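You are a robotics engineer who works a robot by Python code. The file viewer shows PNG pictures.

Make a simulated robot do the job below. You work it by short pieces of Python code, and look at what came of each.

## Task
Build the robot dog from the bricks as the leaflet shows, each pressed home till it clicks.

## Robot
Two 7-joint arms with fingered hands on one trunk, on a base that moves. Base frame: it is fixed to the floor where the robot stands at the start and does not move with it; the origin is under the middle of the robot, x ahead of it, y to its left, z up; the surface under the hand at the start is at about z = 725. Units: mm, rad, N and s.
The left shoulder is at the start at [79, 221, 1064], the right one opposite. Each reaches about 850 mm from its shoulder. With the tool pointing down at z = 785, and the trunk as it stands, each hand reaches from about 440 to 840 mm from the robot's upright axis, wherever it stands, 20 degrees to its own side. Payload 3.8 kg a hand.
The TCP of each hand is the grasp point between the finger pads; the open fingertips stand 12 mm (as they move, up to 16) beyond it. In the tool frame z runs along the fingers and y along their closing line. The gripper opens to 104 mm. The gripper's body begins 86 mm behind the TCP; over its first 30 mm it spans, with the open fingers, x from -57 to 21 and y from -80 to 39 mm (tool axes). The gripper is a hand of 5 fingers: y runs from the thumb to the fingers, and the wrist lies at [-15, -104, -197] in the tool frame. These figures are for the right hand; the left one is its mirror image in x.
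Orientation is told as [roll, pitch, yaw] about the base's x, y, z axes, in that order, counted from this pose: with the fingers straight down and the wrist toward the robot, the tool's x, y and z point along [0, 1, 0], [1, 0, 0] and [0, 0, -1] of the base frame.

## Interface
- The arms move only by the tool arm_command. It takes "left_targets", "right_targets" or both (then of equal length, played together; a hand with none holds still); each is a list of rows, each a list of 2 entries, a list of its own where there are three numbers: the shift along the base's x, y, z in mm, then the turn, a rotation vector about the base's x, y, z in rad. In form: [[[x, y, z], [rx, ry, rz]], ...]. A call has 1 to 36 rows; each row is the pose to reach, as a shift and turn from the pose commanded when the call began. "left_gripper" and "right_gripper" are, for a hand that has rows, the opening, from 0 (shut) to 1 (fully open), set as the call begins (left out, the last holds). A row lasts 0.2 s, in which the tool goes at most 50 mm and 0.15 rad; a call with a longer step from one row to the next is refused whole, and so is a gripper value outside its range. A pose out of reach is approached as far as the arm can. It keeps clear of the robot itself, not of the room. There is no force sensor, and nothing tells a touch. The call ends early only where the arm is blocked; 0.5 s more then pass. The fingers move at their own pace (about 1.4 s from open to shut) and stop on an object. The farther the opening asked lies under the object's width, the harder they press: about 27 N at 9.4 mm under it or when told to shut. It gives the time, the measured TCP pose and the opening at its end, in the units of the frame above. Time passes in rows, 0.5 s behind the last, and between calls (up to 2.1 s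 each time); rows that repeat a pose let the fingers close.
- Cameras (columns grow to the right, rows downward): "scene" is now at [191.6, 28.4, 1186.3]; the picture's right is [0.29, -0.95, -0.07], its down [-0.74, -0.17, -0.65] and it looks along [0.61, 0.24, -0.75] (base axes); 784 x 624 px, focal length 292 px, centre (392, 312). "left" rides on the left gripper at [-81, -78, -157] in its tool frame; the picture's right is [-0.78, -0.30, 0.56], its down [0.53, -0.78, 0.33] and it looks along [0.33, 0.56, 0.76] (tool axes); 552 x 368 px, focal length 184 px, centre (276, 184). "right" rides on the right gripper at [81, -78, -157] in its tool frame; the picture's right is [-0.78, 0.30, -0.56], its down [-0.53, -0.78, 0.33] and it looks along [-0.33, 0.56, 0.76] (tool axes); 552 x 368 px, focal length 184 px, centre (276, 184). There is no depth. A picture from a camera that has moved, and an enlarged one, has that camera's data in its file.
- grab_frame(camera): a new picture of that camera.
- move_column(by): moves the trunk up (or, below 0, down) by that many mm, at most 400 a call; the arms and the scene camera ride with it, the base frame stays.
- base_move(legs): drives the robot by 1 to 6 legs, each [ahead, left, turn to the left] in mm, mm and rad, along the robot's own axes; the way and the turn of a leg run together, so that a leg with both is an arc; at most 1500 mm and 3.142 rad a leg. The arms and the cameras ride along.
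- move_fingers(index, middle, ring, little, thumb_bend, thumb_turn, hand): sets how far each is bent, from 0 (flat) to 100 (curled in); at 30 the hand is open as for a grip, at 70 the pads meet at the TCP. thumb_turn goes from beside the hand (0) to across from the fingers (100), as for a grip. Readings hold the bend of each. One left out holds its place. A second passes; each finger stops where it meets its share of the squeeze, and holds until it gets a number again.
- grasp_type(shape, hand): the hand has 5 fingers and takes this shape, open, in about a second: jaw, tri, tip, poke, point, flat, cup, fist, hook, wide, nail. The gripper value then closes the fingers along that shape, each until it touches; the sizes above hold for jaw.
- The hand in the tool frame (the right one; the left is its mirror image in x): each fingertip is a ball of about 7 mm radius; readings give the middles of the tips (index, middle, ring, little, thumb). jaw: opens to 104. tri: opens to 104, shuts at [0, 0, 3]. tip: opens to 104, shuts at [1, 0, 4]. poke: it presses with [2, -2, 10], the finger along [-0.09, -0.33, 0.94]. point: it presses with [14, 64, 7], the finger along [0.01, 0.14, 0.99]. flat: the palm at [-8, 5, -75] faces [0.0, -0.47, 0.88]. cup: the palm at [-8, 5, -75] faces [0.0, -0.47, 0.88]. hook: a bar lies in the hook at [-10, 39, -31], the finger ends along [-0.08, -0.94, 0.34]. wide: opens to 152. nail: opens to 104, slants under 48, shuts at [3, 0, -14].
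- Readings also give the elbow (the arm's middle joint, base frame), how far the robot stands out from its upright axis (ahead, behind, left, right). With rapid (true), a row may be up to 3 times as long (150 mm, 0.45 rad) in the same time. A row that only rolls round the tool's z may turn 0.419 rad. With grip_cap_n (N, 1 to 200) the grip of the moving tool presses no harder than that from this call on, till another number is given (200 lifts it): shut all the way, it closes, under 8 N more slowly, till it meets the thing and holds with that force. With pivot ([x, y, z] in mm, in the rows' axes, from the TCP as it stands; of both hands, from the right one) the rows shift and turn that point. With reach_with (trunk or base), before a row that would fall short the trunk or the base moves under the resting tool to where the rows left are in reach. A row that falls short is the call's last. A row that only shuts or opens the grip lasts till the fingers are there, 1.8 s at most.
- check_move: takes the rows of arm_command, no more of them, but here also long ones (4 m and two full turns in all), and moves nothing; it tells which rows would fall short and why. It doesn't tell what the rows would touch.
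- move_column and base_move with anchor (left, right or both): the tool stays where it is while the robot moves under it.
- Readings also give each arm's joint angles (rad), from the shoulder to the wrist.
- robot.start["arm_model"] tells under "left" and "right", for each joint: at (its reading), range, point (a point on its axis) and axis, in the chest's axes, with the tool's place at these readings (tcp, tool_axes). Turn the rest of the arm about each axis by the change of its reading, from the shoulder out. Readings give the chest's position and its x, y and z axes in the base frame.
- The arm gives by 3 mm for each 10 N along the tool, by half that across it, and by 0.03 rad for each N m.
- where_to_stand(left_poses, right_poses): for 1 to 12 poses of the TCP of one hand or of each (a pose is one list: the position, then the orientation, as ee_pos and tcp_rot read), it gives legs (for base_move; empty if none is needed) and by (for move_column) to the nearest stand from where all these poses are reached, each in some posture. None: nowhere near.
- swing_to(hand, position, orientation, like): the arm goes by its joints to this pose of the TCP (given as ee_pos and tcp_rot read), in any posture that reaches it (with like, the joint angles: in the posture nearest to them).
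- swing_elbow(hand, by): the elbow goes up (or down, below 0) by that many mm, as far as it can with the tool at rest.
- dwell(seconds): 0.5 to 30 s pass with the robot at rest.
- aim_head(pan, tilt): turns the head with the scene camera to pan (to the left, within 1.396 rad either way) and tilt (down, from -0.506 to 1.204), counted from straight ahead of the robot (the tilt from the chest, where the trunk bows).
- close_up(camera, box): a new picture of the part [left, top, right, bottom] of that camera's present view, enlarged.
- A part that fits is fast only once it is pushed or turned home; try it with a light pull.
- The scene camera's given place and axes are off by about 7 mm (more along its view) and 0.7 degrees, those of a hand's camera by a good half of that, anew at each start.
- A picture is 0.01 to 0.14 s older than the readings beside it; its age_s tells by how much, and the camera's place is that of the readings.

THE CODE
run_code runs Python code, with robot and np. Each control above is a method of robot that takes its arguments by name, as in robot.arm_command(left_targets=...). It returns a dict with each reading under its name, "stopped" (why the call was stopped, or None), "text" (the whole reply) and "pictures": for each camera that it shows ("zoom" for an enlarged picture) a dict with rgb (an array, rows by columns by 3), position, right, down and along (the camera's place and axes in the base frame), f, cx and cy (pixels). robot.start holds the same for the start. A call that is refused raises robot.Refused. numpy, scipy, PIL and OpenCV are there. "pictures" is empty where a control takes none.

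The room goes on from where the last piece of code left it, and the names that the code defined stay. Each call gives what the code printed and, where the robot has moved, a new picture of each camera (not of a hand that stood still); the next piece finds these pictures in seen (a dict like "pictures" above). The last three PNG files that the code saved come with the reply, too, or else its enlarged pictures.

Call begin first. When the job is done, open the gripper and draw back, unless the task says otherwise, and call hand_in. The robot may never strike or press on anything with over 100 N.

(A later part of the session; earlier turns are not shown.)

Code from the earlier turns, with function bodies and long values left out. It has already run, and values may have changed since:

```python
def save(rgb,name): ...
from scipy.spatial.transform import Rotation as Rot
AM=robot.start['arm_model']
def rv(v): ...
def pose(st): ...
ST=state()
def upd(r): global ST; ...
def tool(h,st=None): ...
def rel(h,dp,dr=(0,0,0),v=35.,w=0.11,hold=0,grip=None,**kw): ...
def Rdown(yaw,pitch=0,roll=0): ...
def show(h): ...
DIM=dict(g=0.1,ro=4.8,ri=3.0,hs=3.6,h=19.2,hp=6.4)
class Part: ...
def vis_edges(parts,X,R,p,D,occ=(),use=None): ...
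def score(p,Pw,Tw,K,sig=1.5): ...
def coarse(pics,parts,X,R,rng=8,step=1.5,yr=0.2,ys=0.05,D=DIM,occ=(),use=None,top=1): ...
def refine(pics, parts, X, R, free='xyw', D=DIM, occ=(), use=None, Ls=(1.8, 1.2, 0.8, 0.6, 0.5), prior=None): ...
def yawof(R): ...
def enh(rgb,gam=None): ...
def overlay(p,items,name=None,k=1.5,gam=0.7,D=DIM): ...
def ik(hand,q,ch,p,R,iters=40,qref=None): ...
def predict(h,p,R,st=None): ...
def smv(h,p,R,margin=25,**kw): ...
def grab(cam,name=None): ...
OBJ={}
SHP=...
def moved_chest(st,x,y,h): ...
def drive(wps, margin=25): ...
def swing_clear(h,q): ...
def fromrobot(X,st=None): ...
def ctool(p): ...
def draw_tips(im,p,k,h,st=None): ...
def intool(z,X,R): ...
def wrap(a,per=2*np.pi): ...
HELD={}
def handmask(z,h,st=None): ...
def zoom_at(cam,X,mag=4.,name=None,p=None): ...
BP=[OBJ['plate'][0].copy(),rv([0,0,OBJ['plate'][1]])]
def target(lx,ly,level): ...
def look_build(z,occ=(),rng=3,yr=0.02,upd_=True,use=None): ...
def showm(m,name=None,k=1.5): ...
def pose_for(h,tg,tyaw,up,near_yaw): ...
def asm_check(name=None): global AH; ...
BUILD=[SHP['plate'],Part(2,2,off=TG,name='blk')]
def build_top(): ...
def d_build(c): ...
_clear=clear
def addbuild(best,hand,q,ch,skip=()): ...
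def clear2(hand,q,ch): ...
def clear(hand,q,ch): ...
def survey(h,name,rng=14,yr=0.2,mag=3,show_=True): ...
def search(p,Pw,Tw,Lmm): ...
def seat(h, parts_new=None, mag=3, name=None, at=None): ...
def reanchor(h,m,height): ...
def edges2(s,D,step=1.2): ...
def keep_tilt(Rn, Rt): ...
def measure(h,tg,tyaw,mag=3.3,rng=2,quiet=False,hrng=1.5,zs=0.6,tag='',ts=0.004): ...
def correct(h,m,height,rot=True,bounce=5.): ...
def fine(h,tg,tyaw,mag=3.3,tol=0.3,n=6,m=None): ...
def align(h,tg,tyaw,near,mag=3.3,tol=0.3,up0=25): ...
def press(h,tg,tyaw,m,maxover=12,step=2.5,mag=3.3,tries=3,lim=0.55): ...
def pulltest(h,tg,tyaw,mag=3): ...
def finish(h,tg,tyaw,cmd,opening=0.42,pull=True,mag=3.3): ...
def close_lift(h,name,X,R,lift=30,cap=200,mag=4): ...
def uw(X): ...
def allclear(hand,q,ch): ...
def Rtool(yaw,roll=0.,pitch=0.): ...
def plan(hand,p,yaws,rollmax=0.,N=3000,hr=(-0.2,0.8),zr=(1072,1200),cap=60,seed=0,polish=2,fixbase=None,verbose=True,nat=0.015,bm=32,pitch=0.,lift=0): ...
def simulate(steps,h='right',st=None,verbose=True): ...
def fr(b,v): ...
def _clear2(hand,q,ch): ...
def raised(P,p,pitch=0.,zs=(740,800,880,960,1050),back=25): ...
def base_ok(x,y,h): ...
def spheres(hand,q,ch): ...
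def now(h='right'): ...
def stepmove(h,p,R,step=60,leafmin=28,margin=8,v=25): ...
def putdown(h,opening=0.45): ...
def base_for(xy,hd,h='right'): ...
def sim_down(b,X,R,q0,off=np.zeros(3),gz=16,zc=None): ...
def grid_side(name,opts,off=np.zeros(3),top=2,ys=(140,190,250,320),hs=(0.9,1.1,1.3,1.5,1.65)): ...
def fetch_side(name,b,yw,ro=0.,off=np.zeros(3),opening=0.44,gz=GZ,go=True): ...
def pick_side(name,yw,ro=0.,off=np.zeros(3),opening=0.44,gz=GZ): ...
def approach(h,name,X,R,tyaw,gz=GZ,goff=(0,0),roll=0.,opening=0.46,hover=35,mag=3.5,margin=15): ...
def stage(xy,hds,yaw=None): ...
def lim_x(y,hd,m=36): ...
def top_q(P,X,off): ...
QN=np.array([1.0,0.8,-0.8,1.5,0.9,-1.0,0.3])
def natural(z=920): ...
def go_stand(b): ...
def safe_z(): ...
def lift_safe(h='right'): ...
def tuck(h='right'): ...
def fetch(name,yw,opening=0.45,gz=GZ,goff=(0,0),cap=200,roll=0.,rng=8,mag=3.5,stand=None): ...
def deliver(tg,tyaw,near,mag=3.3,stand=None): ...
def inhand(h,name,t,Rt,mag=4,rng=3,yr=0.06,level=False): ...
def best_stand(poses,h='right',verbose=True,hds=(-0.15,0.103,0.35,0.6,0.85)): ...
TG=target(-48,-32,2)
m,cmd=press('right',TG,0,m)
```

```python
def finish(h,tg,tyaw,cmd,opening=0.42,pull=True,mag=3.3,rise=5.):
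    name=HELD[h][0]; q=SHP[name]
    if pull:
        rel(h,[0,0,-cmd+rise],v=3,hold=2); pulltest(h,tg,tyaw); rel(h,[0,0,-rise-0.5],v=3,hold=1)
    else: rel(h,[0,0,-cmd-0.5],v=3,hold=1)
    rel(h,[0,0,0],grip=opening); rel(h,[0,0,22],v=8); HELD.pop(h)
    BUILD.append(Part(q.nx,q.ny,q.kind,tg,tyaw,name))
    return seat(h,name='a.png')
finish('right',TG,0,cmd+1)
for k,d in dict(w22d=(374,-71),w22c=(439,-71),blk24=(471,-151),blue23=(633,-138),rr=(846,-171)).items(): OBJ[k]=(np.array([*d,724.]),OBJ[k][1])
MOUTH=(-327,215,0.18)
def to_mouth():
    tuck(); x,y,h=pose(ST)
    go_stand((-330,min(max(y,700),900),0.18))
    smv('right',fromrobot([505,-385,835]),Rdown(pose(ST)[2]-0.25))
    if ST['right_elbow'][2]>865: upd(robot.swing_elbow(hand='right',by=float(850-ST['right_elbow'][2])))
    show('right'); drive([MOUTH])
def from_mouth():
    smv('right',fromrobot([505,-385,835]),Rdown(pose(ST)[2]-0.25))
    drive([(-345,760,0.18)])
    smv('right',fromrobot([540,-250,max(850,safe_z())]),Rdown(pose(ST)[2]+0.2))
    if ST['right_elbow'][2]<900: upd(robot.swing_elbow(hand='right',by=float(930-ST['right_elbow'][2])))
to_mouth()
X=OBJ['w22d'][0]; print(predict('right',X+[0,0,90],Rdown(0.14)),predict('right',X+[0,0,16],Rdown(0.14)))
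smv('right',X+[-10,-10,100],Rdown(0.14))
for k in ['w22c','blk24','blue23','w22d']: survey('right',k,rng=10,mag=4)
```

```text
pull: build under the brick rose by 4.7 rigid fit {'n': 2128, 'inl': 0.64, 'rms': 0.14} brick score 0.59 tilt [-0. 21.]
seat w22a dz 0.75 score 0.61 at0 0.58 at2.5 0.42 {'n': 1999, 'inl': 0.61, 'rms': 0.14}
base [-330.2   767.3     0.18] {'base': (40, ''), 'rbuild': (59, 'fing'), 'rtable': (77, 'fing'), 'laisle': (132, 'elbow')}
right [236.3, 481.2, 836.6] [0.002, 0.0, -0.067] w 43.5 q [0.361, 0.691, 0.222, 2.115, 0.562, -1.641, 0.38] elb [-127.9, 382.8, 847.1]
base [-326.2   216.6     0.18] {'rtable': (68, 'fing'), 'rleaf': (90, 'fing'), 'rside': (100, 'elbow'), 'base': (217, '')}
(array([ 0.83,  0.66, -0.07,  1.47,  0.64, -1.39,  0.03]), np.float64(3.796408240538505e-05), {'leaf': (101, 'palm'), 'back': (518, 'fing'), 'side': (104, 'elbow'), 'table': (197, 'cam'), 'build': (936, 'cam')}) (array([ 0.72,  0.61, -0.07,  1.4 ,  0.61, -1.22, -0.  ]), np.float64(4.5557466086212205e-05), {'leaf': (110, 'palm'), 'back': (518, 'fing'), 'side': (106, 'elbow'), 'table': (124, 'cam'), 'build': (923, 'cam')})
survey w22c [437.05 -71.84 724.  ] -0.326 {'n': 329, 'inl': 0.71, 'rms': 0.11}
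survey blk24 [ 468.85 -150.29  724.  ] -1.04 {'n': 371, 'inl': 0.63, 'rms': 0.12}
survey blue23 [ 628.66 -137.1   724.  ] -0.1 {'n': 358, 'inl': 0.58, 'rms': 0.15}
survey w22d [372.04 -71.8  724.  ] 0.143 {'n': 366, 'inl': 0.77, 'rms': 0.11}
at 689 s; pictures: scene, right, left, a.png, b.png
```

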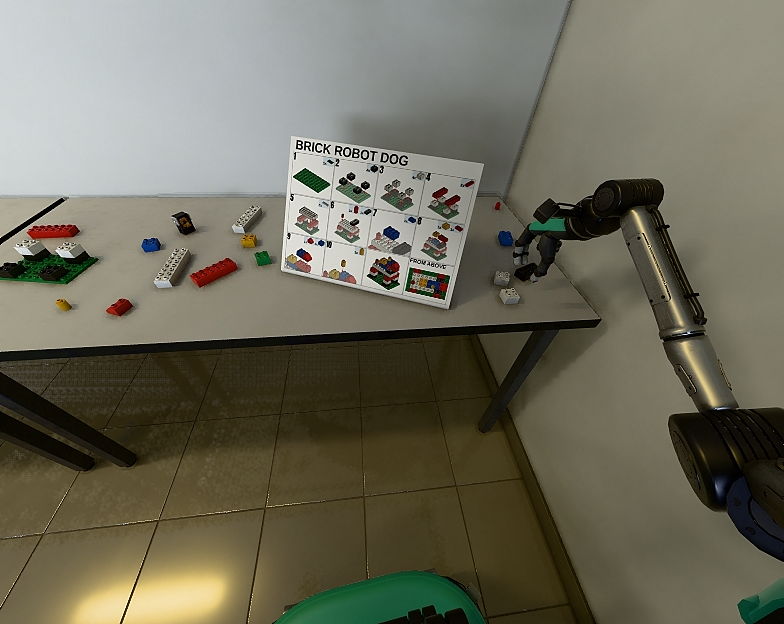

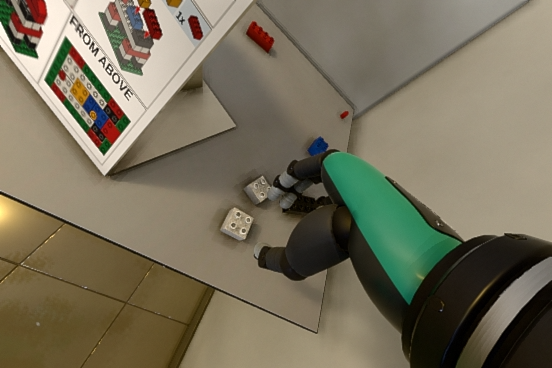

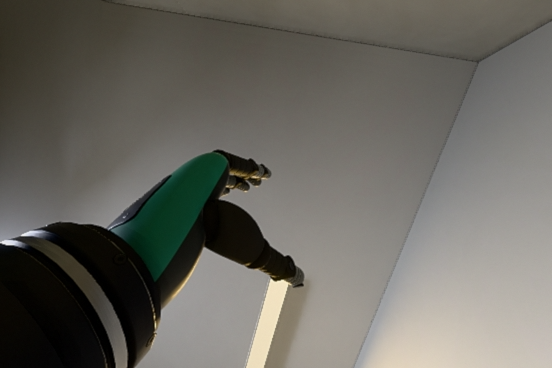

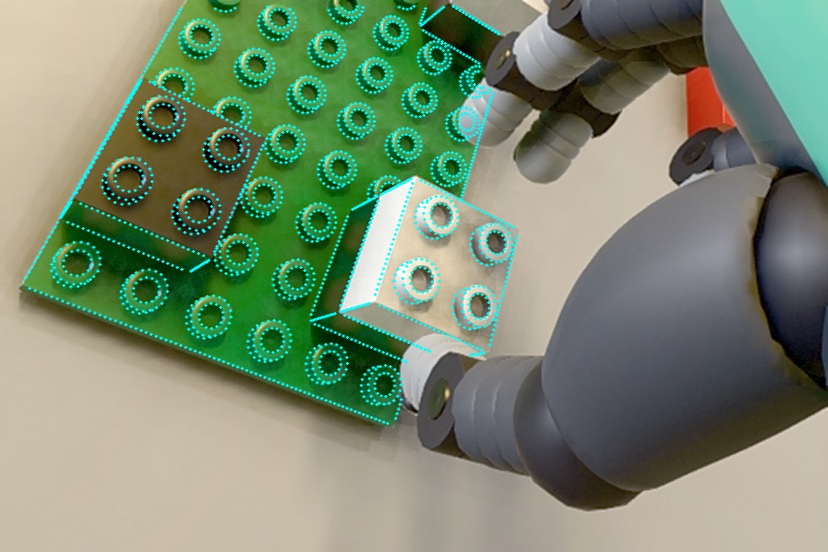

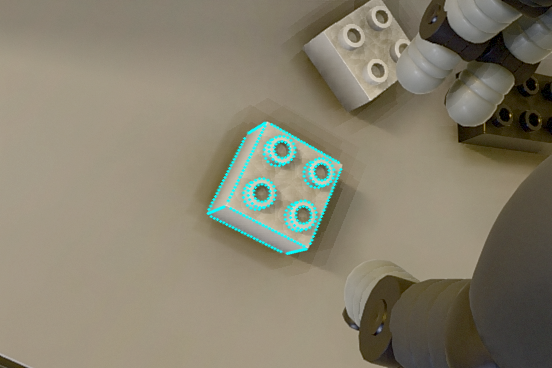

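```python
X,y=OBJ['w22d']; X,Rb=approach('right','w22d',X,rv([0,0,y]),0.14,opening=0.41); close_lift('right','w22d',X,Rb,lift=50)
from_mouth()
TG=target(48,32,2)
m=deliver(TG,0,1.5)
m,cmd=press('right',TG,0,m); showm(m,'a.png',1);
```

```text
approach [373.24 -72.36 724.12] 0.141 {'n': 366, 'inl': 0.75, 'rms': 0.11} [-0.28 -0.86 -1.45] [ 0.   -0.   -0.01]
 in hand [-0.42 -1.77 15.86] tilt/yaw world [ -0.   0. 152.] {'n': 313, 'inl': 0.68, 'rms': 0.14} w 22.5
 in hand [-0.34 -1.68 15.9 ] tilt/yaw world [ -2.  -0. 153.] {'n': 317, 'inl': 0.71, 'rms': 0.14} w 21.7
base [-349.8   764.3     0.18] {'rtable': (67, 'fing'), 'rleaf': (95, 'fing'), 'rside': (98, 'elbow'), 'base': (220, '')}
stand [-222.22 1117.77    0.35] cost 0.09 [ 1.04  0.95 -0.76  1.48  1.62 -1.23 -0.87]
base [-223.3  1119.3     0.34] {'base': (49, ''), 'rbuild': (50, 'fing'), 'rtable': (82, 'fing'), 'laisle': (236, 'flange')}
high err [-0.83  0.62 83.6 ] mrad [-4. -4. 25.] inl 0.68 0.67 hand [-0.5 -1.7 15.9] build [ 436.4 1017.7  723.4] 1.51
hover err [-0.94 -2.17 23.58] mrad [-1.  3.  3.] inl 0.7 0.73 hand [-0.6 -1.7 16. ] build [ 434.3 1018.   725.2] 1.51
11 err [-0.71 -0.37 11.32] mrad [-1.  3.  4.] inl 0.7 0.74 hand [-0.6 -1.7 16. ] build [ 435.4 1018.   724.5] 1.508
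fine err [0.54 0.25 5.53] mrad [-3.  4. 20.] inl 0.67 0.7 hand [-0.2 -1.8 15.9] build [ 435.2 1016.9  725.4] 1.504
fine err [-0.33  0.41  6.04] mrad [  3.  -6. -20.] inl 0.73 0.71 hand [-0.5 -1.8 16. ] build [ 435.1 1018.   724.5] 1.505
fine err [-0.59  0.17  5.89] mrad [  1.   0. -82.] inl 0.64 0.71 hand [-0.3 -2.1 16. ] build [ 434.4 1019.3  724.3] 1.505
fine err [ 0.43 -0.88  4.95] mrad [ 0.  3. 87.] inl 0.7 0.68 hand [-0.9 -1.9 16. ] build [ 435.  1017.7  723.9] 1.505
fine err [-0.12 -0.71  5.99] mrad [-0.  3. -0.] inl 0.68 0.69 hand [-0.9 -1.9 16. ] build [ 434.5 1018.3  725. ] 1.512
fine err [-0.3   0.11  6.24] mrad [ 1.  2. -8.] inl 0.68 0.7 hand [-0.7 -1.9 16. ] build [ 433.7 1017.9  724.7] 1.509
right [404.7, 1068.2, 773.2] [0.004, 0.003, 1.462] w 20.5 q [0.88, 0.817, -0.463, 1.501, 1.426, -1.372, -0.84] elb [129.4, 797.0, 914.8]
cmd 2.0 err [0.05 0.45 3.83] mrad [-2.  3.  9.] inl 0.68 0.69 hand [-0.9 -1.9 16. ] build [ 434.2 1016.6  722.6] 1.503
cmd -0.5 err [ 0.23 -0.02  3.11] mrad [-2.  3.  5.] inl 0.7 0.69 hand [-1.  -1.9 16. ] build [ 433.6 1017.6  724. ] 1.506
cmd -3.0 err [ 0.33 -0.02  2.62] mrad [-3.  2.  8.] inl 0.71 0.68 hand [-1.  -1.9 15.9] build [ 434.7 1018.1  723.4] 1.503
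cmd -5.5 err [0.24 0.1  0.23] mrad [-5.  1. 11.] inl 0.71 0.71 hand [-0.5 -2.  16. ] build [ 433.1 1017.6  723.5] 1.502
cmd -8.0 err [ 0.38 -0.62 -0.73] mrad [-5. -1.  2.] inl 0.74 0.64 hand [-0.6 -2.  15.9] build [ 432.8 1018.3  723.9] 1.508
at 723 s; pictures: scene, right, left, a.png
```

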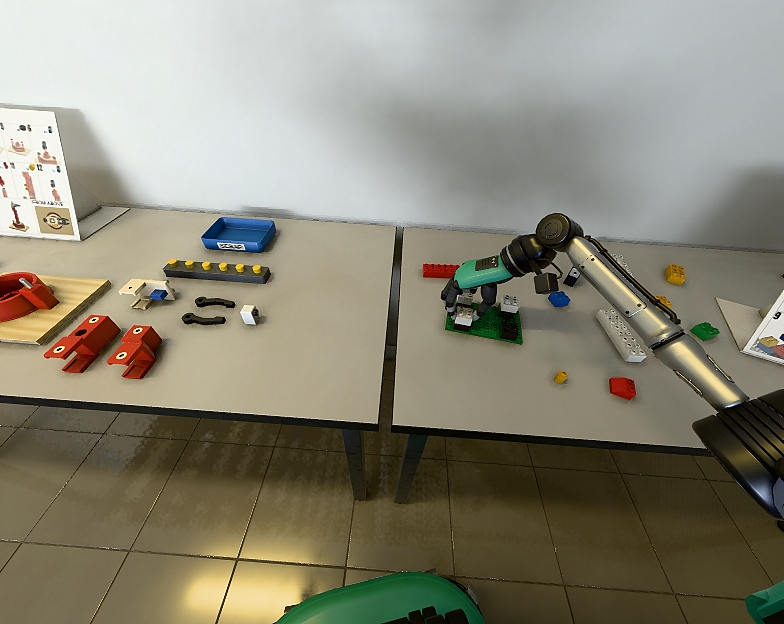

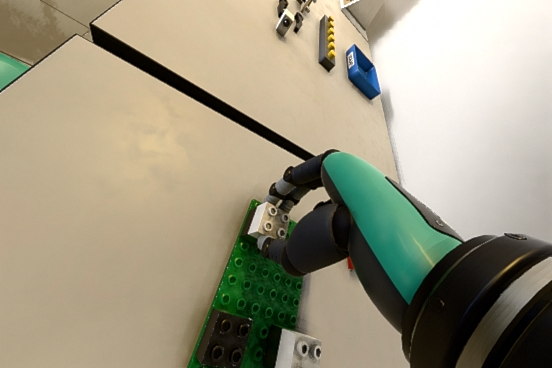

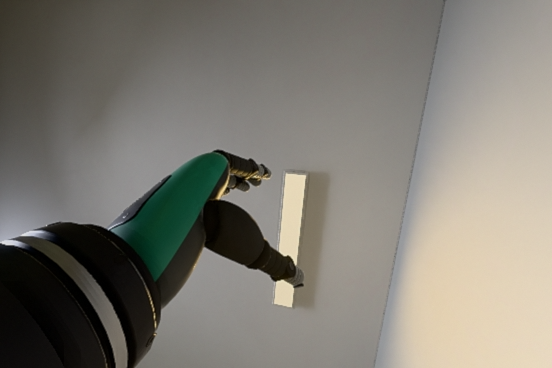

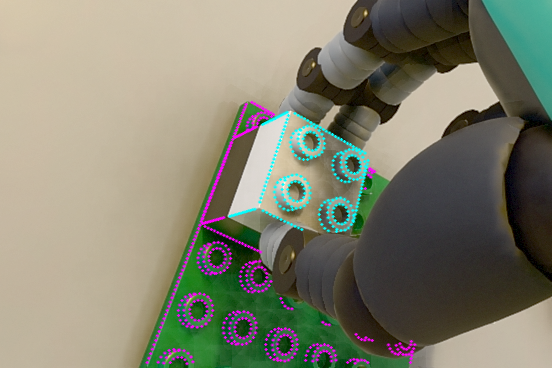

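```python
finish('right',TG,0,cmd+1)
def close_lift(h,name,X,R,lift=30,cap=200,mag=4,g=0.225):
    p=grab(h); t,Rt=intool(p,X,R)
    rel(h,[0,0,0],grip=g,grip_cap_n=cap); upd(robot.dwell(seconds=0.5))
    z0,X0,R0_,t,Rt=inhand(h,name,t,Rt,mag,level=True)
    rel(h,[0,0,lift],v=8,hold=1)
    z,X,R,t,Rt=inhand(h,name,t,Rt,mag)
    HELD[h]=(name,t,Rt); print(ST[h+'_fingertips'][0],ST[h+'_fingertips'][1],ST[h+'_fingertips'][4])
    overlay(z,[([SHP[name]],X,R)],'a.png',k=1,gam=0.6)
to_mouth()
drive([(-270,205,0.18)])
X=OBJ['w22c'][0]
for ro in (0,0.15,0.25,-0.15):
    print(ro,predict('right',X+[0,0,60],Rtool(-0.326,ro))[2],predict('right',X+[0,0,16],Rtool(-0.326,ro))[2]['leaf'])
```

```text
pull: build under the brick rose by 4.3 rigid fit {'n': 987, 'inl': 0.7, 'rms': 0.12} brick score 0.57 tilt [24.  2.]
seat w22d dz 1.5 score 0.5 at0 0.37 at2.5 0.43 {'n': 889, 'inl': 0.39, 'rms': 0.17}
base [-329.9   900.      0.18] {'base': (50, ''), 'rbuild': (65, 'fing'), 'rtable': (79, 'fing'), 'laisle': (192, 'elbow')}
right [237.7, 609.7, 834.8] [0.002, -0.001, -0.069] w 42.5 q [0.34, 0.71, 0.243, 2.103, 0.583, -1.616, 0.372] elb [-129.4, 514.3, 852.0]
base [-326.2   217.8     0.19] {'rtable': (69, 'fing'), 'rleaf': (93, 'fing'), 'rside': (102, 'elbow'), 'base': (212, '')}
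base [-272.    204.8     0.19] {'rtable': (69, 'fing'), 'rside': (84, 'elbow'), 'rleaf': (142, 'fing'), 'base': (200, '')}
0 {'leaf': (29, 'cam'), 'back': (460, 'fing'), 'side': (89, 'elbow'), 'table': (165, 'fore'), 'build': (888, 'cam')} (13, 'cam')
0.15 {'leaf': (49, 'cam'), 'back': (463, 'fing'), 'side': (91, 'elbow'), 'table': (164, 'fore'), 'build': (914, 'cam')} (36, 'cam')
0.25 {'leaf': (64, 'cam'), 'back': (465, 'fing'), 'side': (92, 'elbow'), 'table': (161, 'cam'), 'build': (932, 'cam')} (53, 'cam')
-0.15 {'leaf': (14, 'cam'), 'back': (457, 'fing'), 'side': (88, 'elbow'), 'table': (153, 'cam'), 'build': (862, 'cam')} (-6, 'cam')
at 743 s; pictures: scene, right, left, a.png
```

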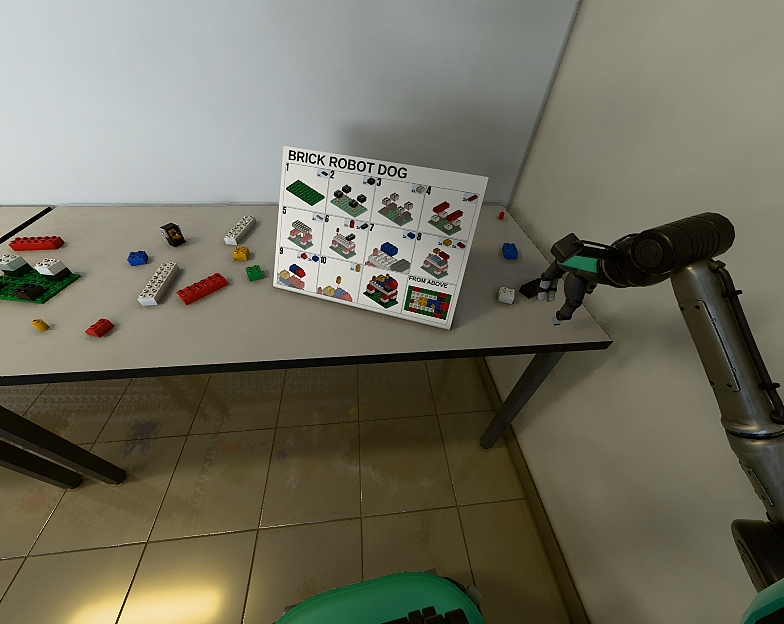

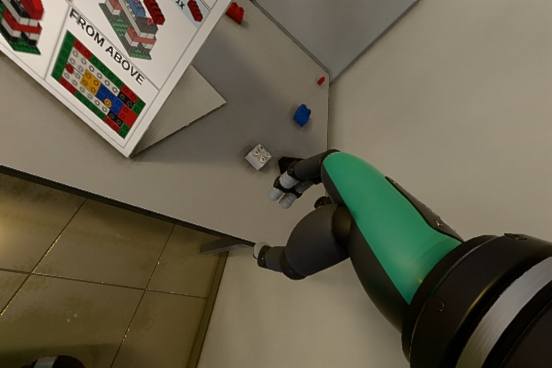

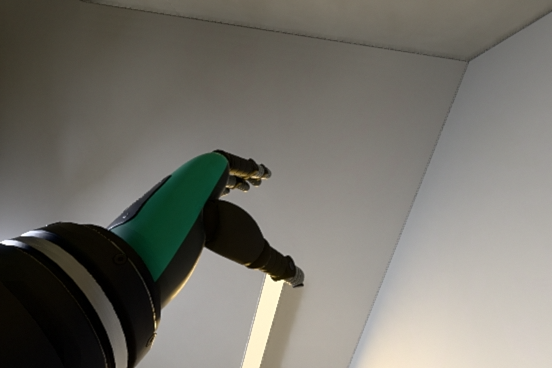

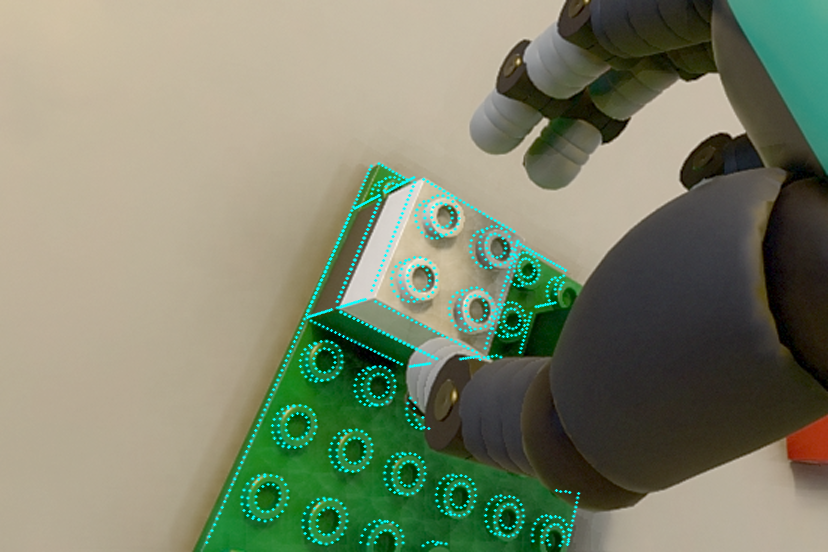

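```python
def seat(h,parts_new=None,mag=2.6,name=None,at=None):
    new=parts_new or BUILD[-1:]; old=[q for q in BUILD if q not in new]
    z=zoom_at(h,BP[0]+BP[1]@(new[0].off if at is None else at),mag)
    look_build(z,rng=4,yr=0.06); X,R,info=look_build(z,use=old,rng=1,yr=0); out=[]
    for q in new:
        sc=[]; hs=np.arange(-1.5,5.1,0.25)
        for dz in hs:
            q2=Part(q.nx,q.ny,q.kind,q.off+[0,0,dz],q.yaw)
            P,T,K=vis_edges([q2]+[o for o in BUILD if o is not q and o.off[2]>=q.off[2]],X,R,z,DIM,use=[q2]); sc.append(score(z,P@R.T+X,T@R.T,K,1.0) if len(P)>10 else 0)
        k=int(np.argmax(sc)); out.append(hs[k]); print('seat',q.name,'dz',hs[k],'score',round(sc[k],2),'at0',round(sc[6],2),'at3',round(sc[18],2),info)
    if name: overlay(z,[(BUILD,X,R)],name,k=1,gam=0.6)
    return out
def align(h,tg,tyaw,near,mag=3.3,tol=0.3,up0=25):
    p_,Rg=pose_for(h,tg,tyaw,up0,near); cur=tool(h)[0]
    if np.linalg.norm((cur-p_)[:2])>15:
        hi=max(cur[2],p_[2],build_top()+45)
        if hi>cur[2]+5: smv(h,[cur[0],cur[1],hi],tool(h)[1])
        smv(h,[p_[0],p_[1],hi],Rg)
        z=zoom_at(h,BP[0]+[0,0,tg[2]/2],2); X,R,it=look_build(z,rng=6,yr=0.06); print('build',X,round(yawof(R),3),it)
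        m=measure(h,tg,tyaw,mag*0.8,rng=2,tag='high',hrng=2.3); p_,Rg=pose_for(h,tg,tyaw,up0,near)
    smv(h,p_,Rg,v=15,margin=15)
    m=measure(h,tg,tyaw,mag,rng=4,tag='hover'); 
    if m['it']['inl']<0.42 or m['ib']['inl']<0.4: showm(m,'a.png',2); raise Exception('poor fit')
    correct(h,m,11); m=measure(h,tg,tyaw,mag,tag='11')
    return fine(h,tg,tyaw,mag,tol,m=m)
smv('right',X+[-10,-20,100],Rtool(-0.326,0.17)); X,Rb,info=survey('right','w22c',rng=5,show_=False)
X,Rb=approach('right','w22c',X,Rb,-0.326,roll=0.17,opening=0.44); print(now()); close_lift('right','w22c',X,Rb,lift=50)
smv('right',fromrobot([505,-385,835]),Rdown(pose(ST)[2]-0.25)); drive([MOUTH])
from_mouth()
TG=target(-48,32,2)
m=deliver(TG,0,1.5)
m,cmd=press('right',TG,0,m); showm(m,'a.png',1);
```

```text
survey w22c [440.49 -72.49 724.  ] -0.314 {'n': 366, 'inl': 0.68, 'rms': 0.12}
 approach [440.   -71.52 723.75] -0.312 {'n': 366, 'inl': 0.8, 'rms': 0.1} [-0.13  0.56 -2.43] [0. 0. 0.]
{'leaf': (40, 'cam'), 'side': (135, 'elbow'), 'back': (459, 'fing')}
 in hand [-3.43 -0.36 16.03] tilt/yaw world [  -0.    0. -350.] {'n': 316, 'inl': 0.7, 'rms': 0.13} w 27.8
 in hand [-3.5  -0.46 16.02] tilt/yaw world [   3.   -2. -344.] {'n': 319, 'inl': 0.7, 'rms': 0.13} w 27.2
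[7.7, 19.2, 4.2] [-8.6, 20.4, 4.0] [-0.4, -22.0, 2.7]
base [-326.1   215.1     0.19] {'rtable': (67, 'fing'), 'rside': (83, 'elbow'), 'rleaf': (141, 'fing'), 'base': (200, '')}
base [-344.    761.9     0.19] {'rtable': (68, 'fing'), 'rleaf': (93, 'fing'), 'rside': (99, 'elbow'), 'base': (216, '')}
stand [-121.16  820.9     0.35] cost 0.09 [ 1.13  0.57 -0.93  1.59  1.38 -1.23 -0.36]
base [-126.3   821.8     0.35] {'base': (55, ''), 'rtable': (81, 'elbow'), 'rbuild': (91, 'fing'), 'laisle': (182, 'elbow')}
build [ 431.44 1015.78  723.02] 1.459 {'n': 2612, 'inl': 0.34, 'rms': 0.15}
high err [-0.02  0.69 83.23] mrad [-3. -1. 29.] inl 0.7 0.51 hand [-2.9 -0.2 16.2] build [ 431.4 1015.7  723.3] 1.459
hover err [-2.51 -1.2  23.95] mrad [ 2. -0.  3.] inl 0.79 0.49 hand [-2.9 -0.3 16.1] build [ 430.7 1016.   724.2] 1.459
11 err [-0.28  1.01 12.07] mrad [ 2.  1. -8.] inl 0.79 0.55 hand [-2.9 -0.3 16.1] build [ 431.8 1017.3  724.2] 1.46
fine err [-0.18 -1.16  5.63] mrad [2. 1. 3.] inl 0.76 0.48 hand [-3.  -0.2 16.1] build [ 431.1 1016.8  724.4] 1.458
fine err [-0.25  0.63  5.29] mrad [1. 1. 3.] inl 0.77 0.51 hand [-3.  -0.1 16.1] build [ 431.8 1016.4  722.4] 1.459
fine err [0.27 0.11 6.24] mrad [1. 1. 6.] inl 0.76 0.53 hand [-3.  -0.1 16.1] build [ 431.6 1016.6  724.2] 1.458
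right [392.9, 972.0, 773.4] [0.173, 0.002, 1.475] w 26.5 q [0.974, 0.457, -0.695, 1.602, 1.21, -1.37, -0.372] elb [248.6, 604.1, 880.3]
cmd 2.0 err [0.58 0.09 3.53] mrad [2. 0. 4.] inl 0.81 0.48 hand [-3.1  0.  16.1] build [ 429.9 1015.6  723. ] 1.461
fine err [-0.21  0.17  5.62] mrad [ 1. -0. -1.] inl 0.8 0.54 hand [-3.  -0.1 16.1] build [ 432.7 1016.4  724.4] 1.466
cmd 2.0 err [0.49 0.49 4.15] mrad [ 2. -0. -2.] inl 0.7 0.51 hand [-3.   0.2 16. ] build [ 430.7 1015.3  723. ] 1.464
fine err [-0.17 -1.99  5.05] mrad [ 4.  1. 21.] inl 0.64 0.45 hand [-2.9  0.2 16. ] build [ 431.5 1015.1  723.5] 1.438
fine err [ 0.47 -0.54  6.28] mrad [-4. -1.  4.] inl 0.69 0.43 hand [-3.1  0.1 16. ] build [ 429.8 1015.6  724.4] 1.439
fine err [-0.01 -0.45  5.48] mrad [ -3.  -1. -16.] inl 0.67 0.44 hand [-3.5  0.4 16. ] build [ 430.5 1016.6  724. ] 1.439
fine err [0.13 0.41 6.35] mrad [-0.  1. 10.] inl 0.73 0.44 hand [-3.3  0.  16.1] build [ 431.  1015.8  723.6] 1.439
fine err [-0.78  1.96  6.14] mrad [-1.  1. 11.] inl 0.7 0.52 hand [-3.4  0.1 16. ] build [ 432.7 1016.3  722.5] 1.442
fine err [ 0.22 -1.29  5.02] mrad [ 1. -0. 15.] inl 0.75 0.44 hand [-3.2  0.1 16.1] build [ 431.2 1017.   724.3] 1.439
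cmd 2.0 err [0.67 0.32 3.87] mrad [-3.  1.  0.] inl 0.77 0.51 hand [-3.2  0.1 16.1] build [ 432.9 1014.8  722.8] 1.445
cmd -0.5 err [1.   0.02 2.56] mrad [-4. -2.  9.] inl 0.72 0.5 hand [-3.3  0.8 16.1] build [ 431.6 1015.4  723.3] 1.444
cmd -3.0 err [1.37 0.02 2.33] mrad [-3. -3.  7.] inl 0.74 0.52 hand [-3.4  0.8 16. ] build [ 432.9 1015.5  723.3] 1.445
cmd -5.5 err [ 1.3  -0.27 -0.73] mrad [-4. -3.  7.] inl 0.75 0.5 hand [-3.4  0.8 16.1] build [ 431.9 1015.4  723.7] 1.443
cmd -8.0 err [ 1.32 -0.31 -1.01] mrad [-5. -3.  5.] inl 0.77 0.52 hand [-3.6  0.8 15.9] build [ 432.6 1014.4  723.4] 1.445
at 790 s; pictures: scene, right, left, a.png
```

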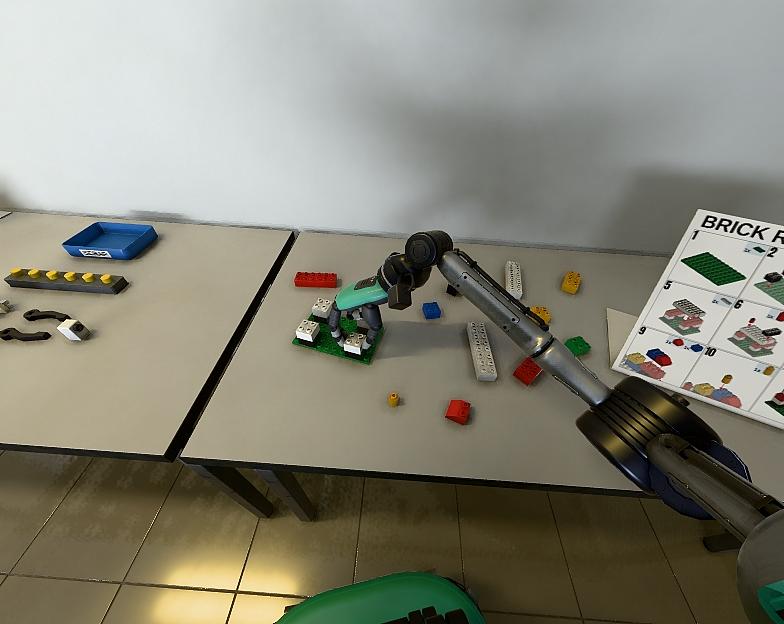

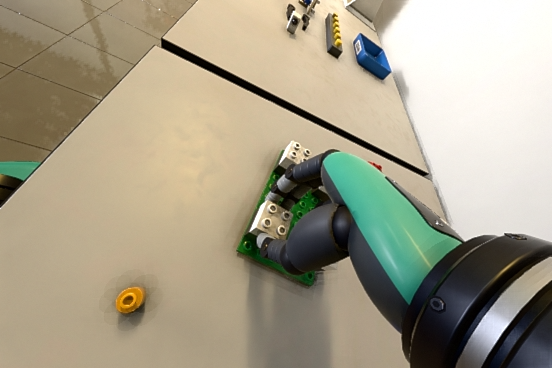

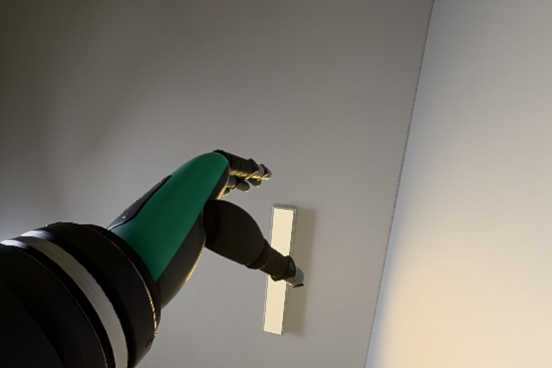

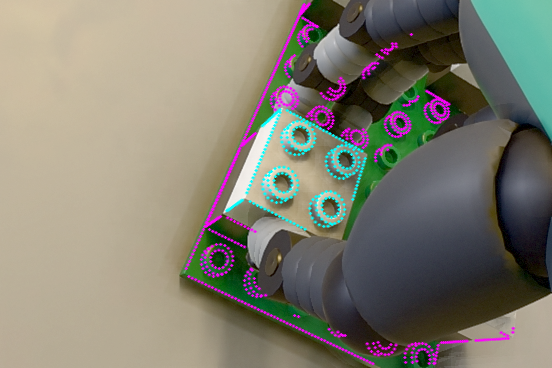

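```python
finish('right',TG,0,cmd+1)
smv('right',[470,930,850],Rdown(0.7))
z=zoom_at('right',BP[0]+[0,0,20],2.3); X,R,info=look_build(z,rng=5,yr=0.06); print(X,yawof(R),info)
overlay(z,[(BUILD,X,R)],'a.png',k=2,gam=0.6)
def heights(z,X,R,parts=None):
    for q in (parts or BUILD[1:]):
        sc=[]; hs=np.arange(-1.5,5.1,0.25)
        for dz in hs:
            q2=Part(q.nx,q.ny,q.kind,q.off+[0,0,dz],q.yaw)
            P,T,K=vis_edges([q2]+[o for o in BUILD if o is not q and o.off[2]>=q.off[2]],X,R,z,DIM,use=[q2]); mm=(K!=2)&(K!=1)
            sc.append(score(z,P[mm]@R.T+X,T[mm]@R.T,K[mm],1.0) if mm.sum()>10 else 0)
        k=int(np.argmax(sc)); print(q.name,q.off[:2],'dz',hs[k],round(sc[k],2),'n',mm.sum(),end=' | ')
    print()
Xq,Rq,info=refine([z],BUILD,X,R,'xyzrpw',use=BUILD[:1]); print(info); heights(z,Xq,Rq)
smv('right',[400,800,850],Rdown(0.7))
zs=zoom_at('scene',BP[0]+[0,0,20],6); save(enh(zs['rgb'],0.7),'b.png')
X,R=coarse([zs],BUILD,BP[0],BP[1],rng=16,step=1.5,yr=0.04,ys=0.02); X,R,info=refine([zs],BUILD,X,R,'xyzrpw',Ls=(3,2,1.5,1,.7,.5)); 
X,R,info=refine([zs],BUILD,X,R,'xyzrpw',use=BUILD[:1],Ls=(1,.7,.5,.5)); print(X,info); heights(zs,X,R)
```

```text
pull: build under the brick rose by 5.0 rigid fit {'n': 1182, 'inl': 0.58, 'rms': 0.13} brick score 0.61 tilt [33. 24.]
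seat w22c dz 1.5 score 0.58 at0 0.52 at3 0.51 {'n': 1188, 'inl': 0.49, 'rms': 0.15}
[ 432.02 1016.31  724.13] 1.4428857400144086 {'n': 3996, 'inl': 0.6, 'rms': 0.15}
{'n': 1968, 'inl': 0.63, 'rms': 0.13}
blk [-48.  32.] dz 5.0 0.84 n 48 | blkL [48. 32.] dz 1.75 0.84 n 48 | blkA [ 48. -32.] dz 3.25 0.78 n 48 | blkB [-48. -32.] dz 4.25 0.76 n 48 | w22b [ 48. -32.] dz 0.5 0.63 n 276 | w22a [-48. -32.] dz 0.75 0.7 n 277 | w22d [48. 32.] dz 0.75 0.65 n 278 | w22c [-48.  32.] dz 1.25 0.67 n 276 | 
[ 433.79 1014.91  731.38] {'n': 1694, 'inl': 0.8, 'rms': 0.1}
blk [-48.  32.] dz 2.0 0.84 n 48 | blkL [48. 32.] dz 1.75 0.89 n 48 | blkA [ 48. -32.] dz 1.5 0.83 n 48 | blkB [-48. -32.] dz 1.5 0.79 n 48 | w22b [ 48. -32.] dz 0.0 0.65 n 268 | w22a [-48. -32.] dz 0.0 0.64 n 267 | w22d [48. 32.] dz 0.5 0.62 n 274 | w22c [-48.  32.] dz 0.5 0.59 n 276 |
at 799 s; pictures: scene, right, a.png, b.png
```

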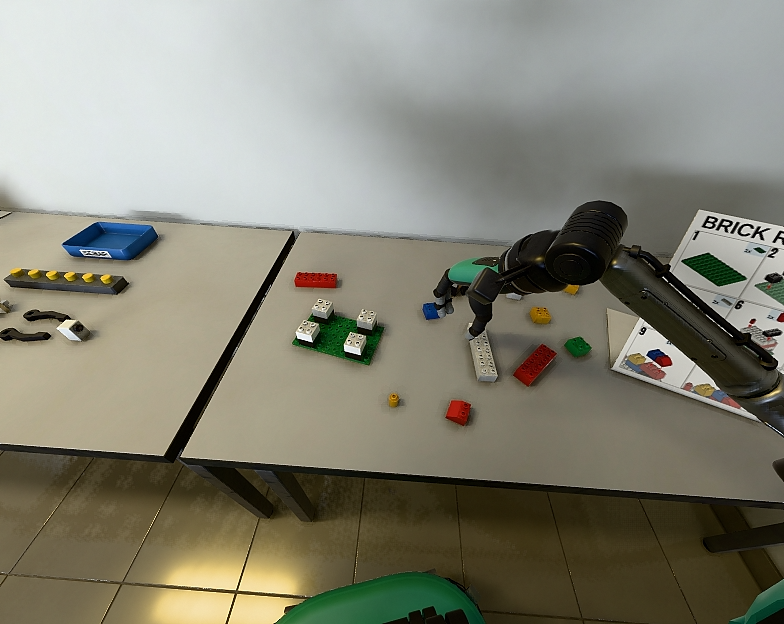

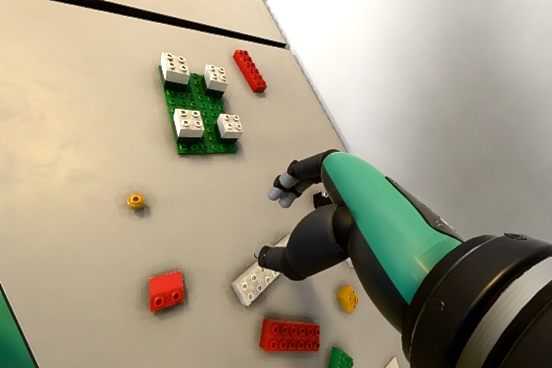

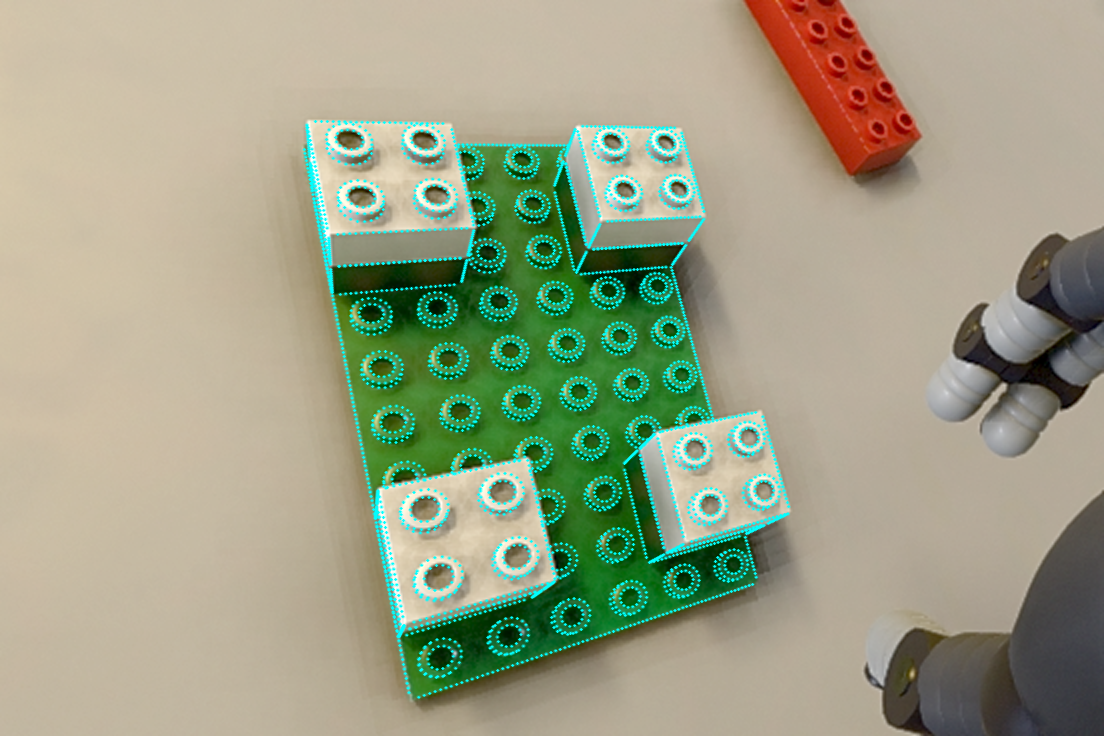

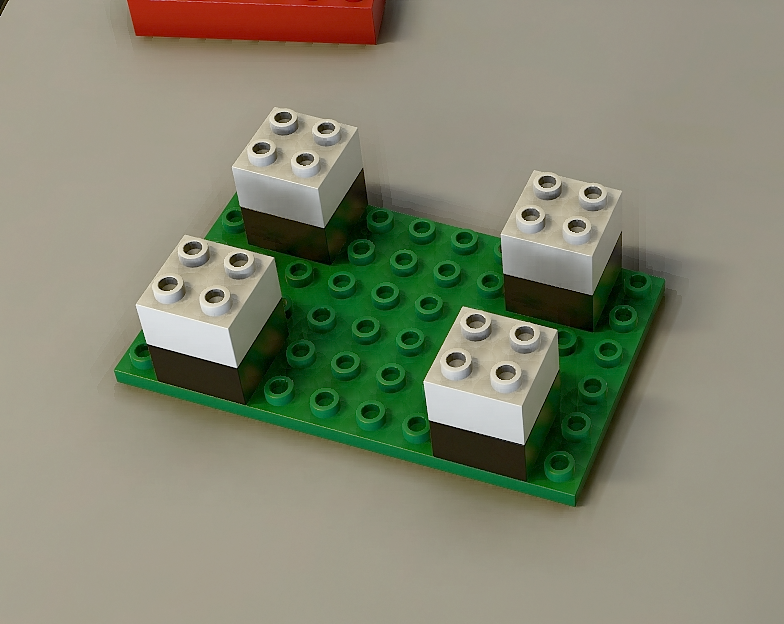

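```python
def correct(h,m,height,rot=True,bounce=5.):
    dr=-m['R']@m['er']*rot; d=m['R']@(np.array([0,0,height])-m['e'])
    dp=d+(rv(dr)-np.eye(3))@(m['tp']-m['Xb']); dr=dr.tolist(); top=max(0,dp[2]+bounce)
    rows=[[[0,0,top],[0,0,0]]]*(3 if dp[2]>1.2 else 1)
    rows+=[[[dp[0],dp[1],top],dr]]*2
    n=int(np.ceil((top-dp[2])/2.6)) if top-dp[2]<8 else 4
    rows+=[[[dp[0],dp[1],top+(dp[2]-top)*k/n],dr] for k in range(1,n+1)]
    rows=[[[float(x) for x in a],b] for a,b in rows]
    upd(robot.arm_command(**{h+'_targets':rows+rows[-1:]}))
def look_top(z,X,R,tg,occ):
    use=[q for q in BUILD if q.kind!='plate' and tg[2]-21<q.off[2]<tg[2]+1]
    if not use: return X,R,None
    P,T,K=vis_edges(BUILD,X,R,z,DIM,occ,use)
    if len(P)<130: return X,R,dict(n=len(P),inl=0)
    X2,R2,info=refine([z],BUILD,X,R,'xyzw',occ=occ,use=use,prior=dict(z=0.5,w=0.004),Ls=(1.0,0.7,0.5,0.5))
    return X2,R2,info
for q in BUILD[1:]:
    if q.off[2]>20: q.off=q.off+[0,0,0.4]; q._k=None
def target(lx,ly,level): return np.array([lx,ly,DIM['hp']+19.2*(level-1)+(0.4 if level>1 else 0)])
def measure(h,tg,tyaw,mag=3.3,rng=2,quiet=False,hrng=1.5,zs=0.35,tag='',ts=0.004):
    name,t,Rt=HELD[h]; q=[SHP[name]]; rnd=q[0].kind=='round'
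    p=grab(h); tp,tR=ctool(p); z=zoom_at(h,tp+tR@(t+[ZOFF,0,0]),mag,p=p); tp,tR=ctool(z)
    Xb,Rb=coarse([z],q,tp+tR@t,tR@Rt,rng=hrng,step=0.75,yr=0 if rnd else 0.04,ys=0.02)
    Xb,Rb,ib=refine([z],q,Xb,Rb,'xyzrp' if rnd else 'xyzrpw',prior=dict(z=zs,r=ts,p=ts),Ls=(1.5,1.0,0.7,0.5))
    tn,Rn=intool(z,Xb,Rb); HELD[h]=(name,np.r_[tn[:2]-(tn[2]-t[2])*np.array([-0.47*(1 if h=='right' else -1),0.45]),t[2]],keep_tilt(Rn,Rt))
    X,R,it=look_build(z,[(q,Xb,Rb)],rng=rng); e0=R.T@(Xb-X)-tg
    X,R,i2=look_top(z,X,R,tg,[(q,Xb,Rb)])
    e=R.T@(Xb-X)-tg; Rrel=R.T@Rb; per=np.pi/2 if q[0].nx==q[0].ny and q[0].kind=='box' else (np.pi if q[0].kind=='box' else 2*np.pi)
    ey=0 if rnd else wrap(yawof(Rrel)-tyaw,per); up=Rrel[:,2]; er=np.array([-up[1],up[0],ey])
    if not quiet: print(tag,e,'mrad',np.round(er*1000),'all',np.round(e0,1),'inl',ib['inl'],it['inl'],i2 and (i2['inl'],i2['n']),'hand',np.round(tn,1),'yaw',round(yawof(R),3))
    return dict(z=z,e=e,er=er,X=X,R=R,Xb=Xb,Rb=Rb,q=q,tp=tp,ib=ib,it=it)
ZOFF=4
def press(h,tg,tyaw,m,maxover=12,step=2.5,mag=3.3,tries=3,lim=0.55,mino=7):
    for tr in range(tries):
        cmd=m['e'][2]; d=cmd-1.5; rel(h,[0,0,-d],v=2.5,hold=1); cmd-=d; m=measure(h,tg,tyaw,mag,tag='cmd %.1f'%cmd)
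        if np.linalg.norm(m['e'][:2])<lim or m['e'][2]<3.7 or tr==tries-1: break
        m['e'][2]=cmd; m=fine(h,tg,tyaw,mag,m=m)
    while cmd>-maxover:
        rel(h,[0,0,-step],hold=1); cmd-=step; m=measure(h,tg,tyaw,mag,tag='cmd %.1f'%cmd)
        if m['e'][2]<0.6 and cmd<-mino: break
        if cmd<-4 and m['e'][2]>3.9 and np.linalg.norm(m['e'][:2])>0.7: print('stuck on top'); break
    return m,cmd
fetch('red26b',0.15)
TG=target(48,0,3); TY=np.pi/2; ZOFF=10
m=deliver(TG,TY,1.45,mag=2.7); showm(m,'a.png',2);
```

```text
stand [-164.64  966.52    0.6 ] cost 0.13 [ 1.13  0.61 -0.81  1.24  0.46 -1.24  0.9 ]
base [-160.2  969.5    0.6] {'base': (38, ''), 'rbuild': (63, 'fing'), 'rtable': (81, 'elbow'), 'rleaf': (225, 'elbow')}
mv err [-1.87 -1.98  2.8 ] [ 0.    0.01 -0.  ] []
survey red26b [ 582.59 1116.78  724.  ] -1.42 {'n': 761, 'inl': 0.76, 'rms': 0.14}
 approach [ 583.19 1117.67  723.88] -1.426 {'n': 606, 'inl': 0.79, 'rms': 0.09} [-0.18 -0.25 -2.35] [-0.   -0.01  0.  ]
 in hand [ 0.15  1.03 16.31] tilt/yaw world [    0.    -0. -1453.] {'n': 577, 'inl': 0.72, 'rms': 0.11} w 27.4
 in hand [-0.16  0.75 16.35] tilt/yaw world [   -1.     4. -1437.] {'n': 573, 'inl': 0.72, 'rms': 0.12} w 28.4
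[8.6, 20.2, 3.7] [-7.6, 20.8, 4.5] [0.3, -20.0, 2.3]
stand [-130.52  911.48    0.35] cost 0.08 [ 1.19  0.57 -0.93  1.55  1.26 -1.18 -0.37]
base [-135.1   914.9     0.35] {'base': (33, ''), 'rbuild': (43, 'fing'), 'rtable': (76, 'fing'), 'laisle': (242, 'elbow')}
build [ 430.81 1015.4   723.74] 1.443 {'n': 3856, 'inl': 0.53, 'rms': 0.15}
high [-0.38  0.47 55.98] mrad [  1.   1. -27.] all [-0.3  0.4 55.7] inl 0.67 0.6 (0.58, 585) hand [ 0.3  1.3 16.5] yaw 1.443
hover [ 0.13  0.76 25.55] mrad [ 4.  0. 32.] all [ 0.2  0.4 25.4] inl 0.62 0.63 (0.61, 236) hand [-0.5  1.3 16.5] yaw 1.443
11 [-0.34 -0.41 10.49] mrad [ 1.  2. -6.] all [-0.3 -0.7 10.5] inl 0.6 0.67 (0.68, 141) hand [-0.4  1.3 16.5] yaw 1.442
fine [ 0.8 -0.2  6.6] mrad [ -7.  -1. -11.] all [ 0.8 -0.5  6.6] inl 0.63 0.66 (0.77, 139) hand [-0.3  1.3 16.5] yaw 1.441
fine [-0.09 -0.    5.76] mrad [ 4.  3. -1.] all [ 0.  -0.4  5.6] inl 0.63 0.65 (0.67, 143) hand [-0.3  1.3 16.5] yaw 1.442
right [438.6, 1060.6, 792.2] [-0.004, -0.009, 1.467] w 28.3 q [1.049, 0.457, -0.703, 1.55, 1.119, -1.328, -0.447] elb [251.3, 701.3, 896.9]
at 828 s; pictures: scene, right, left, a.png
```

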